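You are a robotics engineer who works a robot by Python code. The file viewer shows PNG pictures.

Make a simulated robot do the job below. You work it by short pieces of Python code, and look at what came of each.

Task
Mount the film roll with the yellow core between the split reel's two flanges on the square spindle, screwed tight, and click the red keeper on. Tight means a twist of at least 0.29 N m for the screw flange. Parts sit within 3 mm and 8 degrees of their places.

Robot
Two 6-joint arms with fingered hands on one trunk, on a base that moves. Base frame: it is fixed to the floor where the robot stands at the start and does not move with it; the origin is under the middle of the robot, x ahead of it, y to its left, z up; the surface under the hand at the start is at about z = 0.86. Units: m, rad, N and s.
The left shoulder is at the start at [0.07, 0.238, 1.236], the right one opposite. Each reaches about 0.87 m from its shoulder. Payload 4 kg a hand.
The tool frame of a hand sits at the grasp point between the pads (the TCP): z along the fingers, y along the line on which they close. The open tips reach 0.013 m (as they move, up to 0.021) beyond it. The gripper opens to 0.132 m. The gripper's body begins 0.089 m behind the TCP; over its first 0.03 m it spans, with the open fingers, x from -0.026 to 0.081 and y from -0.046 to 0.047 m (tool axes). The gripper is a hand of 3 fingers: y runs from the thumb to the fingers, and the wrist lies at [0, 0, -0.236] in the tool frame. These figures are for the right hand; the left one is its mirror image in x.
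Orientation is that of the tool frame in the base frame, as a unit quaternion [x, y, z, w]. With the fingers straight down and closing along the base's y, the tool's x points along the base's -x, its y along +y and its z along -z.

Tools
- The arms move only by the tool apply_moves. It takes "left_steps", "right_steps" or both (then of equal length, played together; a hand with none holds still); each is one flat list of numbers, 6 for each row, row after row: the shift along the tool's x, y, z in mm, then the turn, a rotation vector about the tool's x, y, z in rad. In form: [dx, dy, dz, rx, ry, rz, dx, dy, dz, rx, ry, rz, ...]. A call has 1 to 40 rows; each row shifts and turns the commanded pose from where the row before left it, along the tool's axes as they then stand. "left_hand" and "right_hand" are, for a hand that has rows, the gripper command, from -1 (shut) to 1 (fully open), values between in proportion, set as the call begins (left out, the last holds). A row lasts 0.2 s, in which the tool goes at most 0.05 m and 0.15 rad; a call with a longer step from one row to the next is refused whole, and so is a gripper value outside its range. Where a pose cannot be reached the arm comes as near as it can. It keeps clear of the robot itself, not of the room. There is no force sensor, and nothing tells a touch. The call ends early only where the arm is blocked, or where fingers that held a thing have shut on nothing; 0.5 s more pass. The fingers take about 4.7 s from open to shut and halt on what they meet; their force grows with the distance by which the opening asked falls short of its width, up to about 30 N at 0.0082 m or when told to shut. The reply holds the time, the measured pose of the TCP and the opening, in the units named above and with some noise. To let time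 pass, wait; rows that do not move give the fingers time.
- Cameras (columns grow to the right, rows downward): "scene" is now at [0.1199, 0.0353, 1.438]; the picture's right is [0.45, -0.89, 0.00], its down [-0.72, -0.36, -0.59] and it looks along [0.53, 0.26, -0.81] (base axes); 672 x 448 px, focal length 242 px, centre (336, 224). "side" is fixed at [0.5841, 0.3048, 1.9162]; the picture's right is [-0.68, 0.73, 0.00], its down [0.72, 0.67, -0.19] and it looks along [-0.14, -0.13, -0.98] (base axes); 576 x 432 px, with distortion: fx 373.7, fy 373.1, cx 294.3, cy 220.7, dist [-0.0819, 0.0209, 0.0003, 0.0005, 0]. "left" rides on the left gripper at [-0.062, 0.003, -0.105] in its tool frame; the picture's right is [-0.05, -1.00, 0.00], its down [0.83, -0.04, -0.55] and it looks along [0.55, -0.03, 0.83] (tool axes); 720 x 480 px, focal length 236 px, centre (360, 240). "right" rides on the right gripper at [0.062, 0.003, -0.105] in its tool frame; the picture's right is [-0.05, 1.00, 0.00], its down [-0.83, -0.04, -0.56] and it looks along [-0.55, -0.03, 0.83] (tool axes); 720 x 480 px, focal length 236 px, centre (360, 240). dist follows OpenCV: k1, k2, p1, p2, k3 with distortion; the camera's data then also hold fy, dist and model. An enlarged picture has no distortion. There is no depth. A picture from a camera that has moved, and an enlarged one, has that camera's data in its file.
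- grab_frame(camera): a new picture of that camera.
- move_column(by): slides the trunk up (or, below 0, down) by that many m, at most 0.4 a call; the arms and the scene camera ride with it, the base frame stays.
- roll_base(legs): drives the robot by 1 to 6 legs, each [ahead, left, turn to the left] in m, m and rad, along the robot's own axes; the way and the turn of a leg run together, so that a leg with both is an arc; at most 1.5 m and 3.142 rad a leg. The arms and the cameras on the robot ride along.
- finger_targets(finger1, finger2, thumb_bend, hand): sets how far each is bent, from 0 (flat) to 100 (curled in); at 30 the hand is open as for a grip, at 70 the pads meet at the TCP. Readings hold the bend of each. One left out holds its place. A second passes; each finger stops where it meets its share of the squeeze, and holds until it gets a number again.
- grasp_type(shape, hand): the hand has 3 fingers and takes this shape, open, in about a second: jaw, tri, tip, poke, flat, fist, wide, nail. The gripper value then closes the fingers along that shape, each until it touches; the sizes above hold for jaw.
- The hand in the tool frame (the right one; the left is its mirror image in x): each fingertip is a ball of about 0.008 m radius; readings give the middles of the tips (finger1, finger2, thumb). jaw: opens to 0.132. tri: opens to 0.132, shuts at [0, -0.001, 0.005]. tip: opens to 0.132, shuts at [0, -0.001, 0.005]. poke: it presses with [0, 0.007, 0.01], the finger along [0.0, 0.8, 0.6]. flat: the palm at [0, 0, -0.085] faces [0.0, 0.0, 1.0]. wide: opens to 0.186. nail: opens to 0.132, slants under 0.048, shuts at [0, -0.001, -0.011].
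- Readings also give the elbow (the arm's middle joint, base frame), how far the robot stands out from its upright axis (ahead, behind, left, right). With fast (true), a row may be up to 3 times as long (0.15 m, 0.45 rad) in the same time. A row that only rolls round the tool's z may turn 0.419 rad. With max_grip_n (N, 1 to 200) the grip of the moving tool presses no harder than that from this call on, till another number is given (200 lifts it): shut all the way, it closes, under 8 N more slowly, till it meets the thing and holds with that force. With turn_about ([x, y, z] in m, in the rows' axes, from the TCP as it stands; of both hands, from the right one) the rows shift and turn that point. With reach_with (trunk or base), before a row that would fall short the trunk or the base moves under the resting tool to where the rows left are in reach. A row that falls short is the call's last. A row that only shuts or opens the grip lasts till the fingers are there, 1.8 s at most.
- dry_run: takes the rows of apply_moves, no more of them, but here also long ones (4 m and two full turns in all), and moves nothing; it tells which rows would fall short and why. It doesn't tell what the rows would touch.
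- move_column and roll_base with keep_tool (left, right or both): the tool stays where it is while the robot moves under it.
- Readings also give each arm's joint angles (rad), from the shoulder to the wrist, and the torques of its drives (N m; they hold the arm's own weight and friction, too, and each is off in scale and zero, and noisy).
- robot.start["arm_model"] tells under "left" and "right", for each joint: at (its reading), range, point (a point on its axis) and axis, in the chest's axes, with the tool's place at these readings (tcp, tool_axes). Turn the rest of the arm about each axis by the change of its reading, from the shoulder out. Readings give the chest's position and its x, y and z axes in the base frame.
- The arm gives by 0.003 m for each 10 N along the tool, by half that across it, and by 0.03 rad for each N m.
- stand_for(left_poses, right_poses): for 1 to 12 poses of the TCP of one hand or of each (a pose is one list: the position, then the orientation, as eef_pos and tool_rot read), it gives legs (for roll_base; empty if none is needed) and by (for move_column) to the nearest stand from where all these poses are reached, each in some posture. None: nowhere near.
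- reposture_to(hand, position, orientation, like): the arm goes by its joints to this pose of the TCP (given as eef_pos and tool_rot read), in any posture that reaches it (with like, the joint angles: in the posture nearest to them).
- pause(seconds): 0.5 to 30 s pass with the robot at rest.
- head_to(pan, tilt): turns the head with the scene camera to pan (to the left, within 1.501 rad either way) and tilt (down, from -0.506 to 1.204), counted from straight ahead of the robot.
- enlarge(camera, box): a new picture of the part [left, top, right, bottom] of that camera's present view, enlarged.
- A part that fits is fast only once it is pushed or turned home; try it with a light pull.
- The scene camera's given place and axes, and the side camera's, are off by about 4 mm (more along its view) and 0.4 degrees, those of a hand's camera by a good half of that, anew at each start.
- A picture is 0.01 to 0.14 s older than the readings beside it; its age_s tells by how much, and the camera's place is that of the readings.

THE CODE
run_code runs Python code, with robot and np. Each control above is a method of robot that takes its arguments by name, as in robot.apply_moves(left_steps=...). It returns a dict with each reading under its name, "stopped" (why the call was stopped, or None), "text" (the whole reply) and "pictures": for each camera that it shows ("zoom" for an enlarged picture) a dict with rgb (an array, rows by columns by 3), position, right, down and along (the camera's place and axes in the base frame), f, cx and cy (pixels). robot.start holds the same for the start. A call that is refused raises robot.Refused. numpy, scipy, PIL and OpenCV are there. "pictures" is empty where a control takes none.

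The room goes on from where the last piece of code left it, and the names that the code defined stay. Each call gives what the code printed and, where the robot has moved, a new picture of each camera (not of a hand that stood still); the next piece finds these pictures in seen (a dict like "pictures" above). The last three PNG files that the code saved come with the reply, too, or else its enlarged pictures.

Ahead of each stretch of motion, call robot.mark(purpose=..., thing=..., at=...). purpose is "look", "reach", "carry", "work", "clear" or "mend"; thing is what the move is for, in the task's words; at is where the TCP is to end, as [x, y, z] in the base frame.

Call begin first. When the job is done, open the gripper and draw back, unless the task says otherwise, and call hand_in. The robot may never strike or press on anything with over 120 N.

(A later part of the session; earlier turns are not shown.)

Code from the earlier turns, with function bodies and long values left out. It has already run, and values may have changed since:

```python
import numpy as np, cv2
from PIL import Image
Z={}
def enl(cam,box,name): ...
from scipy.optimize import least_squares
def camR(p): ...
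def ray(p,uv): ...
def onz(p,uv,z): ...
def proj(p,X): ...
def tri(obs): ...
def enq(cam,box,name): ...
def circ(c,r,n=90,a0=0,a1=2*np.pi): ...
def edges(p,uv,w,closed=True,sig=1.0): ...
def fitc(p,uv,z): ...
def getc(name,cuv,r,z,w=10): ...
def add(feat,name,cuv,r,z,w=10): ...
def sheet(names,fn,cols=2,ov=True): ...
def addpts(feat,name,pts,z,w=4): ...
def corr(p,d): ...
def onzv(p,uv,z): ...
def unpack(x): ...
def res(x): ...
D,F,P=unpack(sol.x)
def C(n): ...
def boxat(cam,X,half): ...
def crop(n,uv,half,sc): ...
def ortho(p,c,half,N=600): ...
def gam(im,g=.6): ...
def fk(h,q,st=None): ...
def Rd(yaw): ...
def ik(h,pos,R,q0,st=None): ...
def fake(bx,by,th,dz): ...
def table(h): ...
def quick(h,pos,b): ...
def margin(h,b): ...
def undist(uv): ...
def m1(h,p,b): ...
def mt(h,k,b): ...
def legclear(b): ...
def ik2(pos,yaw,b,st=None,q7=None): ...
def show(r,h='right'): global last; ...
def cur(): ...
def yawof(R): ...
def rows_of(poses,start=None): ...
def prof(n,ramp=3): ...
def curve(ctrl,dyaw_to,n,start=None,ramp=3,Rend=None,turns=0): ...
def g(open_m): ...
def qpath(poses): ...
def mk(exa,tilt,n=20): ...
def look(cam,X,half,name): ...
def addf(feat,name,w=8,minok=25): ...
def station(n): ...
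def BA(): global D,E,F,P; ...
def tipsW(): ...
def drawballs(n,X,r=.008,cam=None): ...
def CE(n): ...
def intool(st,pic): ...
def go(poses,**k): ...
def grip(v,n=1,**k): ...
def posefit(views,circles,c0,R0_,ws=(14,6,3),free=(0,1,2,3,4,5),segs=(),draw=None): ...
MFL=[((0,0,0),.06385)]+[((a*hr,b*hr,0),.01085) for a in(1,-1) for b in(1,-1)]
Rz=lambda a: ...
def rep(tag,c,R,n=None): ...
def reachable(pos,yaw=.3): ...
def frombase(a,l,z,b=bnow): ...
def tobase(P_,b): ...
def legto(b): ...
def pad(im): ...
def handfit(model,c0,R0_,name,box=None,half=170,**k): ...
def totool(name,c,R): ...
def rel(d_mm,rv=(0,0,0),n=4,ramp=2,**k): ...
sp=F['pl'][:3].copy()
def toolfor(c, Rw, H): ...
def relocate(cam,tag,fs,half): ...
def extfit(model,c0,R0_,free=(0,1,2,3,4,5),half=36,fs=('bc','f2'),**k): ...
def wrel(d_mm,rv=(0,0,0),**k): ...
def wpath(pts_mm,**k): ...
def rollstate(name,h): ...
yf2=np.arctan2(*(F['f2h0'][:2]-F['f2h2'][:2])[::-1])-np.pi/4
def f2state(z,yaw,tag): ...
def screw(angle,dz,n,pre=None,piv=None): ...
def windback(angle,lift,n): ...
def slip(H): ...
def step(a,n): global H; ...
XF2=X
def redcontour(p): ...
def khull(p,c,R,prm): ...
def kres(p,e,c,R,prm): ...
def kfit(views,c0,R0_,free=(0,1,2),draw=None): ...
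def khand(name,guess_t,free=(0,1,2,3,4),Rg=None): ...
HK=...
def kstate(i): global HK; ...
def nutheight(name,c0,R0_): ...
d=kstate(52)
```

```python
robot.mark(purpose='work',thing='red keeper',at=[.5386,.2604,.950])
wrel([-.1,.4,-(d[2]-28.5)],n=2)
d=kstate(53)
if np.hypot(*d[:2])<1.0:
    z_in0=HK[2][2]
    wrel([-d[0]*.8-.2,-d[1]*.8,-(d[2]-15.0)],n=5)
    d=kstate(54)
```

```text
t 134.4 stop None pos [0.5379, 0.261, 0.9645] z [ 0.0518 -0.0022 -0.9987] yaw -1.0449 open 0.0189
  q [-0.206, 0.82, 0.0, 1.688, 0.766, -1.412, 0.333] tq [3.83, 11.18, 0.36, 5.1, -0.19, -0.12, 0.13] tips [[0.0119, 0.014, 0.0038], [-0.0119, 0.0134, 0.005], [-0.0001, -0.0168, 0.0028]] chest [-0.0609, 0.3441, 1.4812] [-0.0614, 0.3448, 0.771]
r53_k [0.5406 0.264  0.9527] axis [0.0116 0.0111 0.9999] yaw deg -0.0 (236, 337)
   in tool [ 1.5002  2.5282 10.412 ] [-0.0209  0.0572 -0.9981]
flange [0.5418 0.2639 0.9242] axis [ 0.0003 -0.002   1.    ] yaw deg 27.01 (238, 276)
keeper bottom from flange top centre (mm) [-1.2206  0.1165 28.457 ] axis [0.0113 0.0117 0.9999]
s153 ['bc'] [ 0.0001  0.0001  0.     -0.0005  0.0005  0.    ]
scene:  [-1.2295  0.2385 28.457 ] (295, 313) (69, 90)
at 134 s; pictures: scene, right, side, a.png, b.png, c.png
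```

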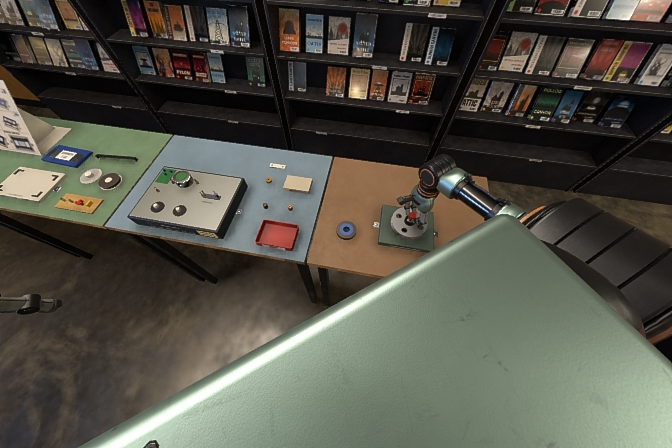

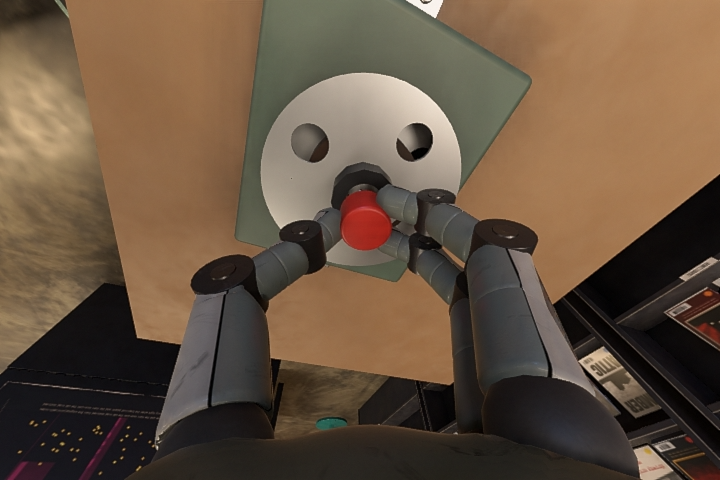

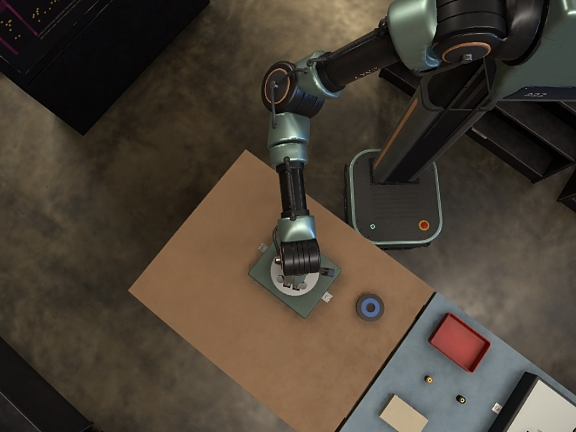

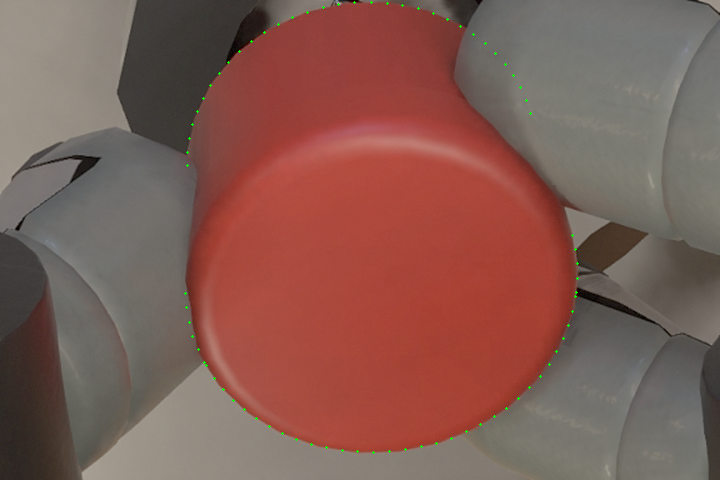

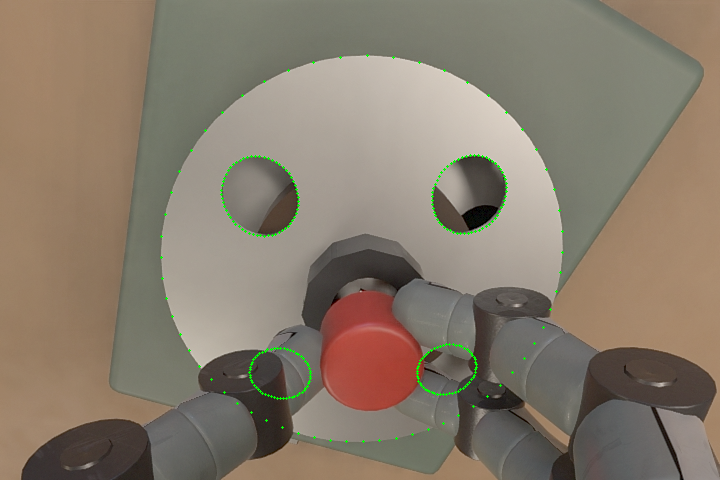

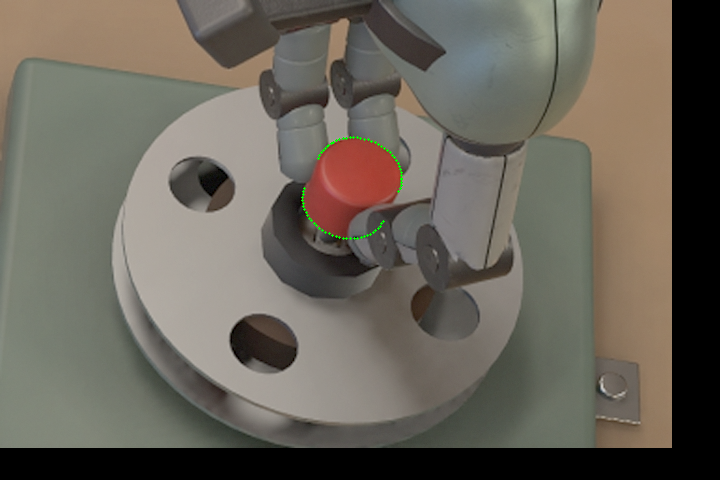

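```python
z_in0=HK[2][2]; p,R=cur()
rows=rows_of([(p+np.array(v)/1000,R) for v in([.9,-.1,-.6],[.9,-.1,-3],[.8,-.1,-7],[.7,-.1,-11],[.7,-.1,-13.4])])
show(robot.apply_moves(right_steps=rows))
d=kstate(54)
```

```text
t 135.7 stop None pos [0.5381, 0.2605, 0.952] z [ 0.0501 -0.0012 -0.9987] yaw -1.0467 open 0.0189
  q [-0.19, 0.782, 0.0, 1.648, 0.733, -1.401, 0.302] tq [3.21, 10.79, 0.98, 4.82, -0.11, 0.01, 0.25] tips [[0.0119, 0.014, 0.0038], [-0.0119, 0.0134, 0.005], [-0.0001, -0.0168, 0.0028]] chest [-0.0609, 0.344, 1.4812] [-0.0614, 0.3448, 0.771]
r54_k [0.5413 0.2635 0.9405] axis [0.0094 0.0127 0.9999] yaw deg -0.0 (269, 375)
   in tool [ 1.5082  2.5378 10.281 ] [-0.0191  0.0556 -0.9983]
flange [0.5414 0.2631 0.9248] axis [ 0.0001 -0.0024  1.    ] yaw deg 26.96 (256, 290)
keeper bottom from flange top centre (mm) [-0.0636  0.4399 15.6705] axis [0.0093 0.0137 0.9999]
s154 ['bc'] [ 0.0001  0.0001  0.     -0.0004  0.0006  0.    ]
scene:  [-0.0936  0.4441 15.6705] (295, 317) (68, 91)
at 136 s; pictures: scene, right, side, a.png, b.png, c.png
```

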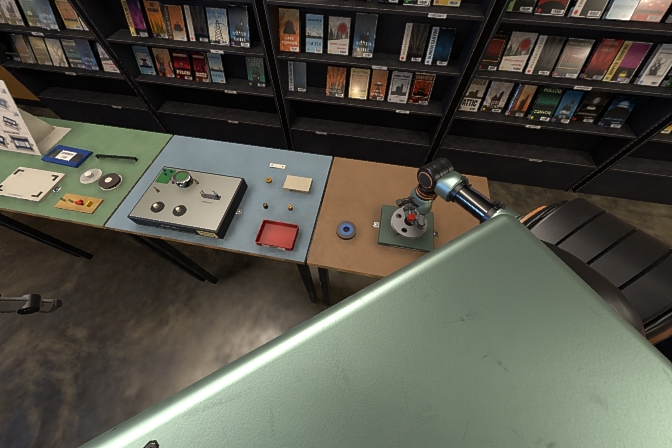

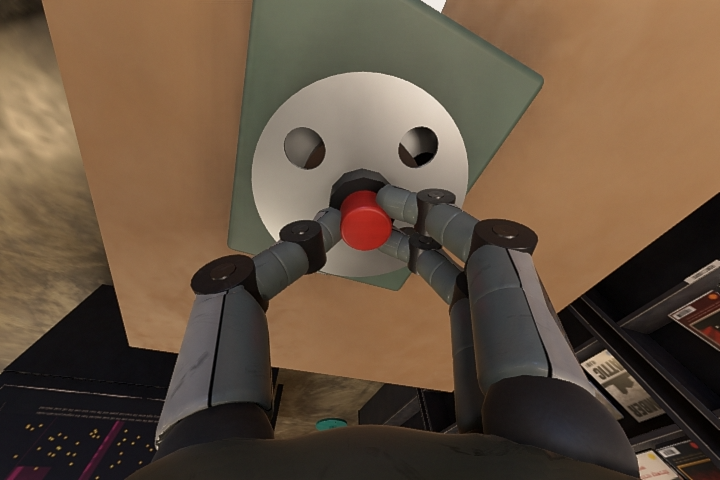

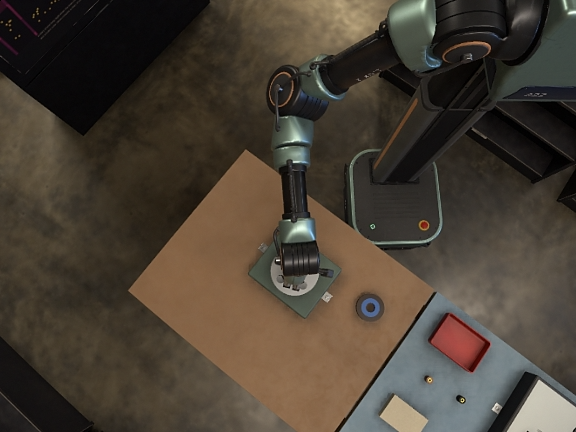

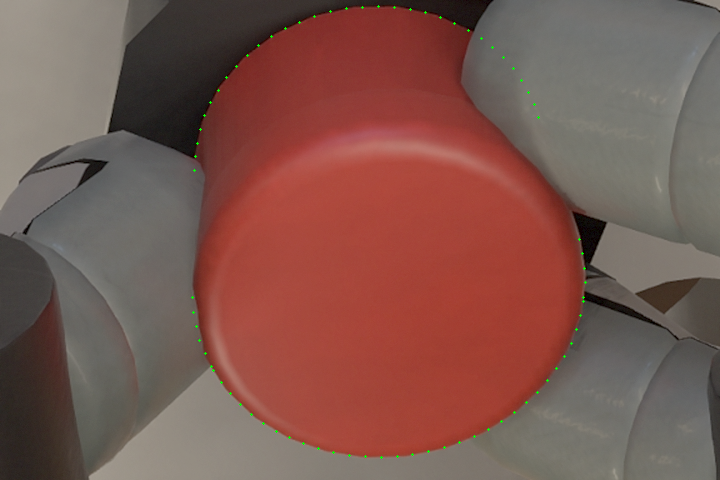

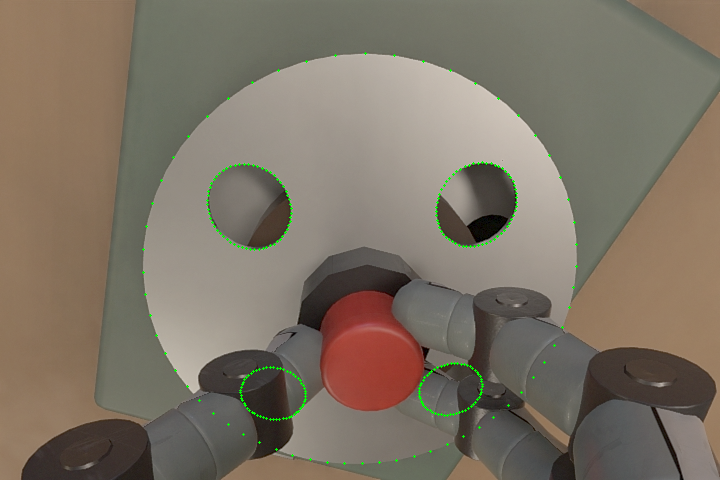

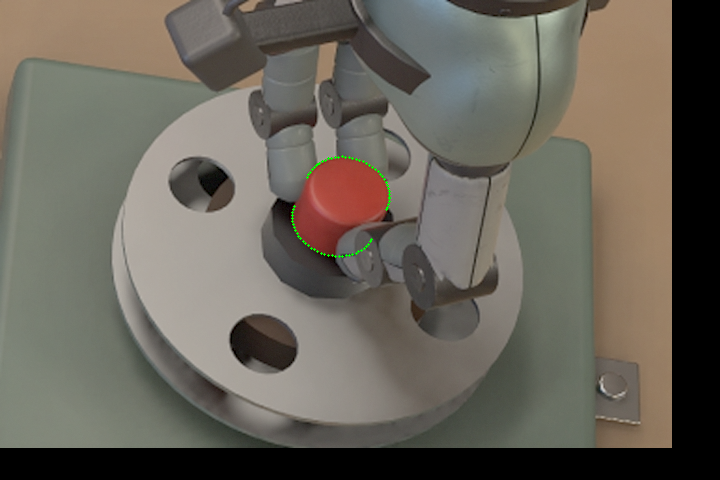

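```python
wrel([0,-.3,-7.5],n=4)
d=kstate(55)
```

```text
t 137.0 stop None pos [0.5382, 0.261, 0.9488] z [ 0.0553 -0.0042 -0.9985] yaw -1.0448 open 0.0196
  q [-0.185, 0.773, 0.0, 1.635, 0.723, -1.398, 0.293] tq [1.65, 7.71, 0.22, 2.18, -0.12, 0.2, 0.13] tips [[0.0119, 0.014, 0.0038], [-0.0119, 0.0131, 0.0036], [-0.0003, -0.0155, 0.002]] chest [-0.0642, 0.3436, 1.4813] [-0.0614, 0.3448, 0.771]
r55_k [0.5403 0.2626 0.9399] axis [0.0042 0.0032 1.    ] yaw deg -0.0 (220, 327)
   in tool [1.4794 2.7305 9.6057] [-0.0301  0.0497 -0.9983]
flange [0.5404 0.2627 0.9253] axis [-0.0023 -0.0008  1.    ] yaw deg 27.18 (261, 286)
keeper bottom from flange top centre (mm) [ 0.0064 -0.1197 14.5723] axis [0.0065 0.0025 1.    ]
s155 ['bc'] [ 0.0001  0.0001  0.     -0.0004  0.0006  0.    ]
scene:  [ 0.0386 -0.0561 14.5723] (292, 306) (69, 91)
at 137 s; pictures: scene, side, a.png, b.png, c.png
```

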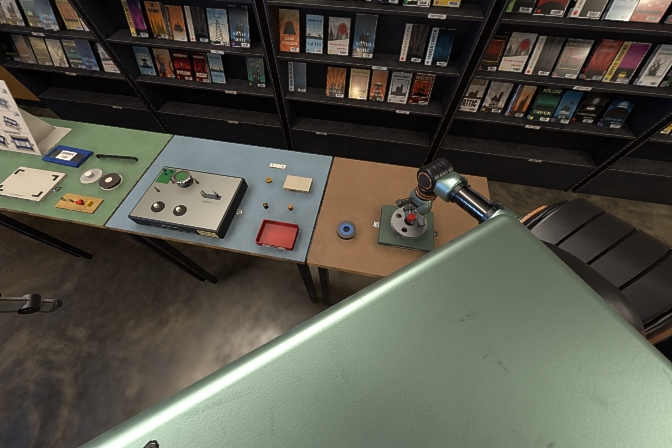

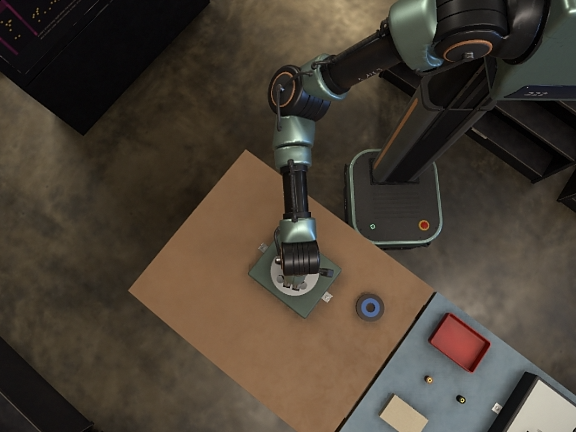

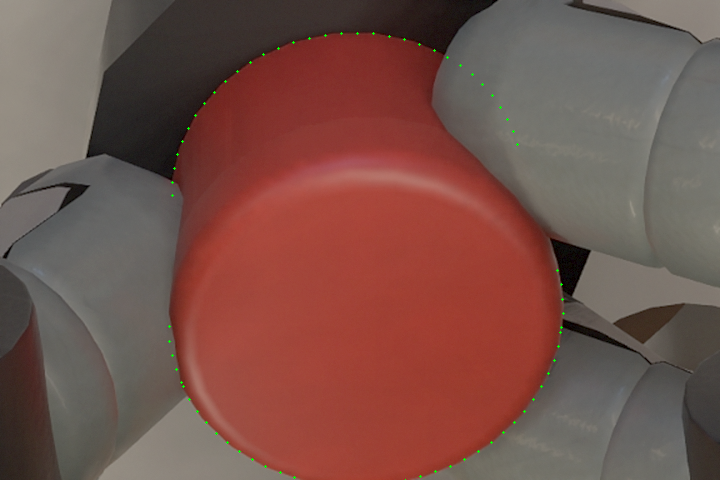

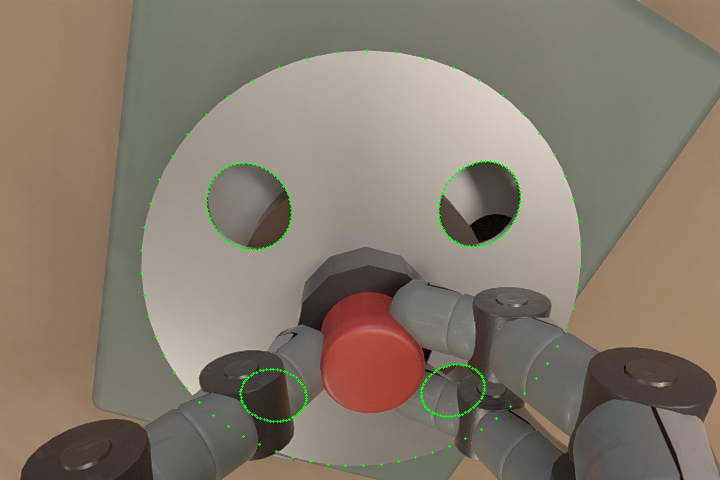

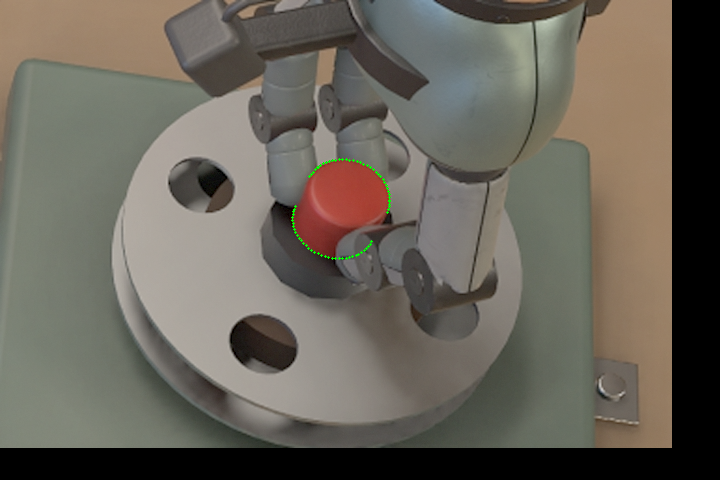

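```python
wrel([0,0,7.4],n=4)
d=kstate(56)
if abs(d[2]-14.5)<.3 and np.hypot(d[0],d[1]+.11)<.2:
    p,R=cur(); end=np.array([.53,.275,1.03])
    robot.mark(purpose='clear',thing='red keeper',at=[.475,.335,1.04])
    poses=[(p,R)]*5+curve([p+[0,0,.05],np.array([.52,.28,1.03]),np.array([.475,.335,1.04])],yawof(R),9,ramp=3)
    go(poses,right_hand=1)
```

```text
t 138.2 stop None pos [0.5384, 0.2599, 0.9497] z [ 0.0553 -0.0042 -0.9985] yaw -1.0465 open 0.019
  q [-0.188, 0.778, 0.0, 1.644, 0.73, -1.401, 0.3] tq [5.06, 11.59, 0.1, 5.49, -0.27, 0.13, 0.13] tips [[0.0119, 0.014, 0.0038], [-0.0119, 0.0124, 0.0049], [0.0002, -0.017, 0.0034]] chest [-0.0617, 0.3432, 1.4807] [-0.0614, 0.3448, 0.771]
r56_k [0.5406 0.2629 0.9392] axis [-0.0024  0.0141  0.9999] yaw deg 0.0 (240, 352)
   in tool [ 1.5749  2.2677 10.1479] [-0.0142  0.0461 -0.9988]
flange [0.5406 0.263  0.9245] axis [ 0.0007 -0.0015  1.    ] yaw deg 27.14 (257, 284)
keeper bottom from flange top centre (mm) [-0.0074 -0.0914 14.7754] axis [-0.0031  0.0142  0.9999]
s156 ['bc'] [ 0.0001  0.0001  0.     -0.0005  0.0006  0.    ]
scene:  [-0.0195 -0.1194 14.7754] (294, 318) (68, 91)
t 143.2 stop None pos [0.4751, 0.3346, 1.0409] z [ 0.0017 -0.001  -1.    ] yaw -1.0472 open 0.1317
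  q [-0.112, 0.698, 0.0, 1.993, 0.71, -1.782, 0.517] tq [4.13, 9.8, -0.49, 5.02, -0.08, -0.01, 0.17] tips [[0.0118, 0.0738, 0.0055], [-0.0122, 0.0744, 0.0048], [-0.0007, -0.0747, 0.0046]] chest [-0.0618, 0.3437, 1.4808] [-0.0614, 0.3448, 0.771]
at 143 s; pictures: scene, right, side, a.png, b.png, c.png
```

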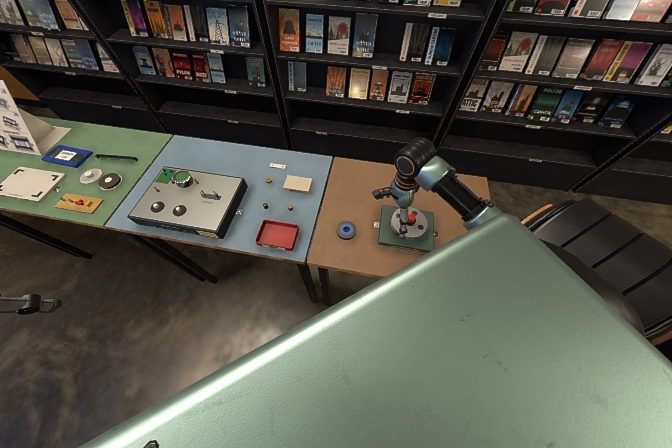

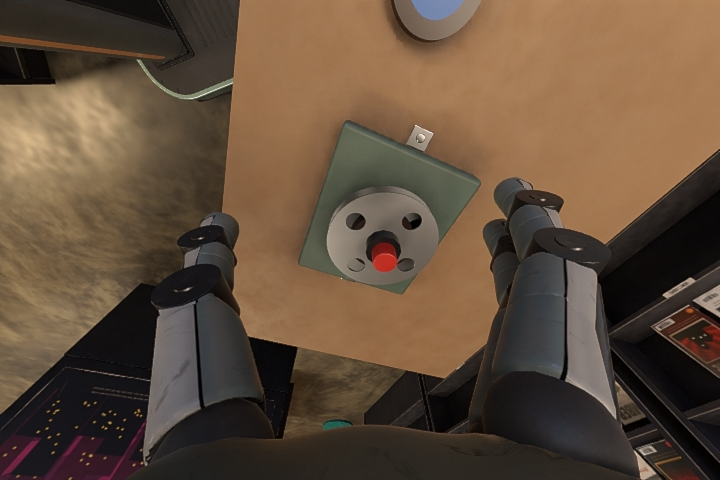

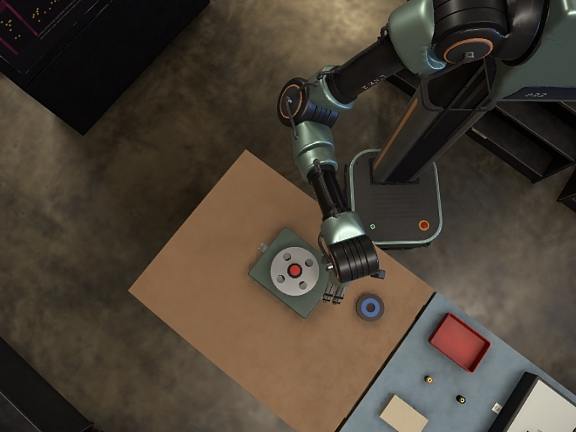

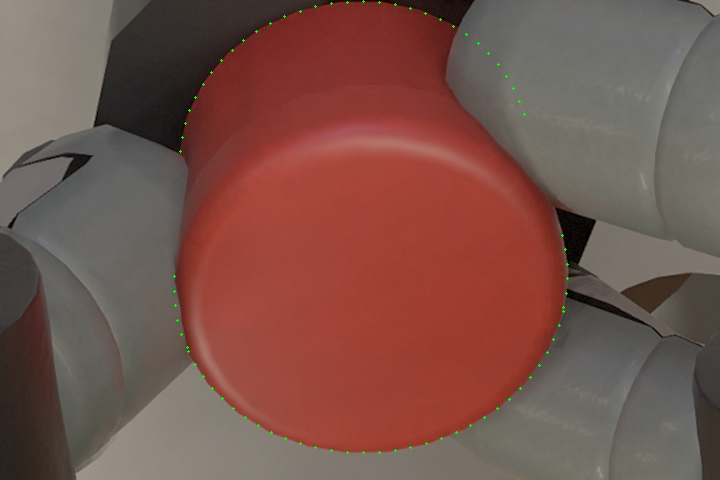

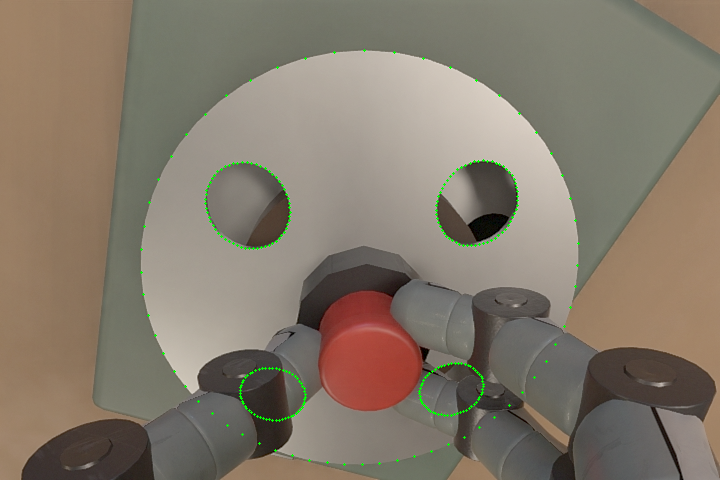

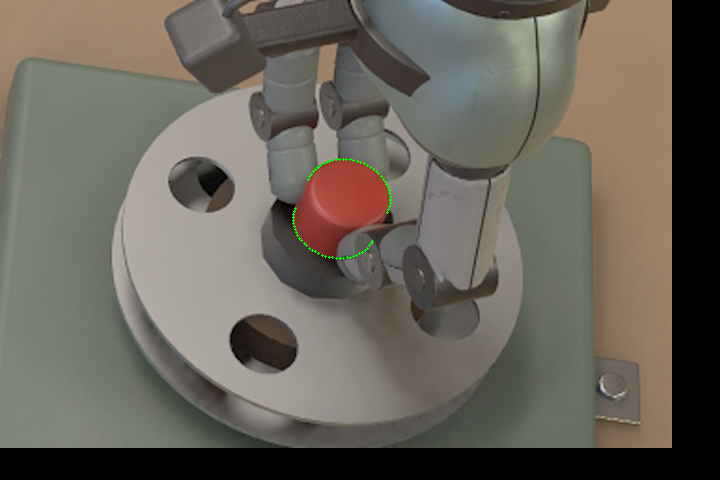

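```python
look('right',sp+[0,0,.025],90,'r60_w'); look('right',sp+[0,0,.043],45,'r60_k'); look('side',sp+[0,0,.03],36,'d_fin'); look('scene',sp+[0,0,.03],30,'s160_k')
def tie(cam,cams_):
    c,R_,n=posefit([cam],MFL,XF2[0],XF2[1]); M=XF2[1]@R_.T; out=[]
    for q in cams_:
        q=dict(q); q['position']=XF2[0]+M@(q['position']-c); q['right'],q['down'],q['along']=(M@camR(q)).T; out.append(q)
    return out
rk=tie(C('r60_w'),[C('r60_k')])[0]
c,R_,n=posefit([CE('d_fin')],MFL,XF2[0],XF2[1],free=(0,1,5)); rep('screw flange now',c,R_,n); print((c-sp)*1000,'was yaw',np.degrees(np.arctan2(XF2[1][1,0],XF2[1][0,0])))
dk=CE('d_fin'); dk['position']=dk['position']-(c-XF2[0])
sk=C('s160_k'); c2,_,_=posefit([sk],MFL,XF2[0],XF2[1],free=(0,1)); sk['position']=sk['position']-(c2-XF2[0])
for fr in((0,1,2),(0,1,2,3,4)):
    c,R_,n=kfit([rk,dk,sk],XF2[0]+[0,0,.0145],np.eye(3),free=fr); print('keeper',(c-XF2[0])*1000,R_[:,2],n)
look('side',F['bc'][:3],36,'d_bfin'); print('blue moved mm',(getc(CE('d_bfin'),F['bc'][:3],F['bc'][3],F['bc'][2])[0]-F['bc'][:3])*1000)
Image.fromarray(np.vstack([np.hstack([pad(gam(Z[n]['rgb'])) for n in r]) for r in(('r60_w','r60_k'),('d_fin','s160_k'))])).save('a.png')
```

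```text
screw flange now [0.5385 0.2629 0.9251] axis [ 0.     -0.0014  1.    ] yaw deg 27.16 (388, 391)
[ 0.052   0.0403 20.0167] was yaw 26.925682711165397
keeper [ 0.016   0.0007 14.6438] [0. 0. 1.] (344, 385)
keeper [-0.0048  0.0224 14.6523] [ 0.0021 -0.0021  1.    ] (343, 385)
blue moved mm [-0.0177  0.1121  0.    ]
at 143 s; pictures: a.png
```

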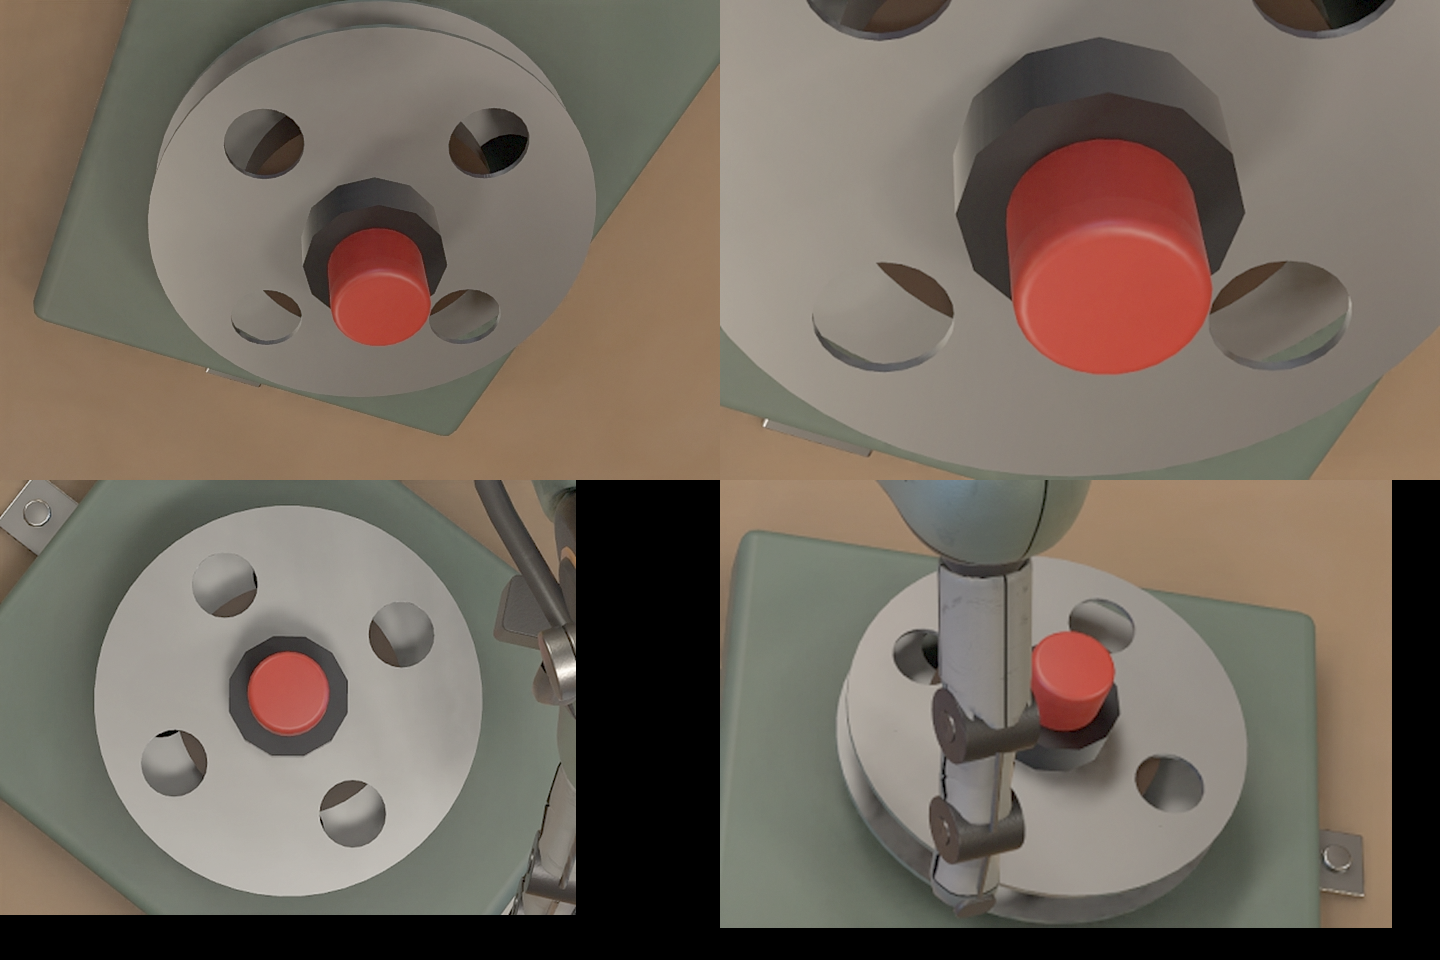

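Request:
hand_in()

```text
Handed in.
```

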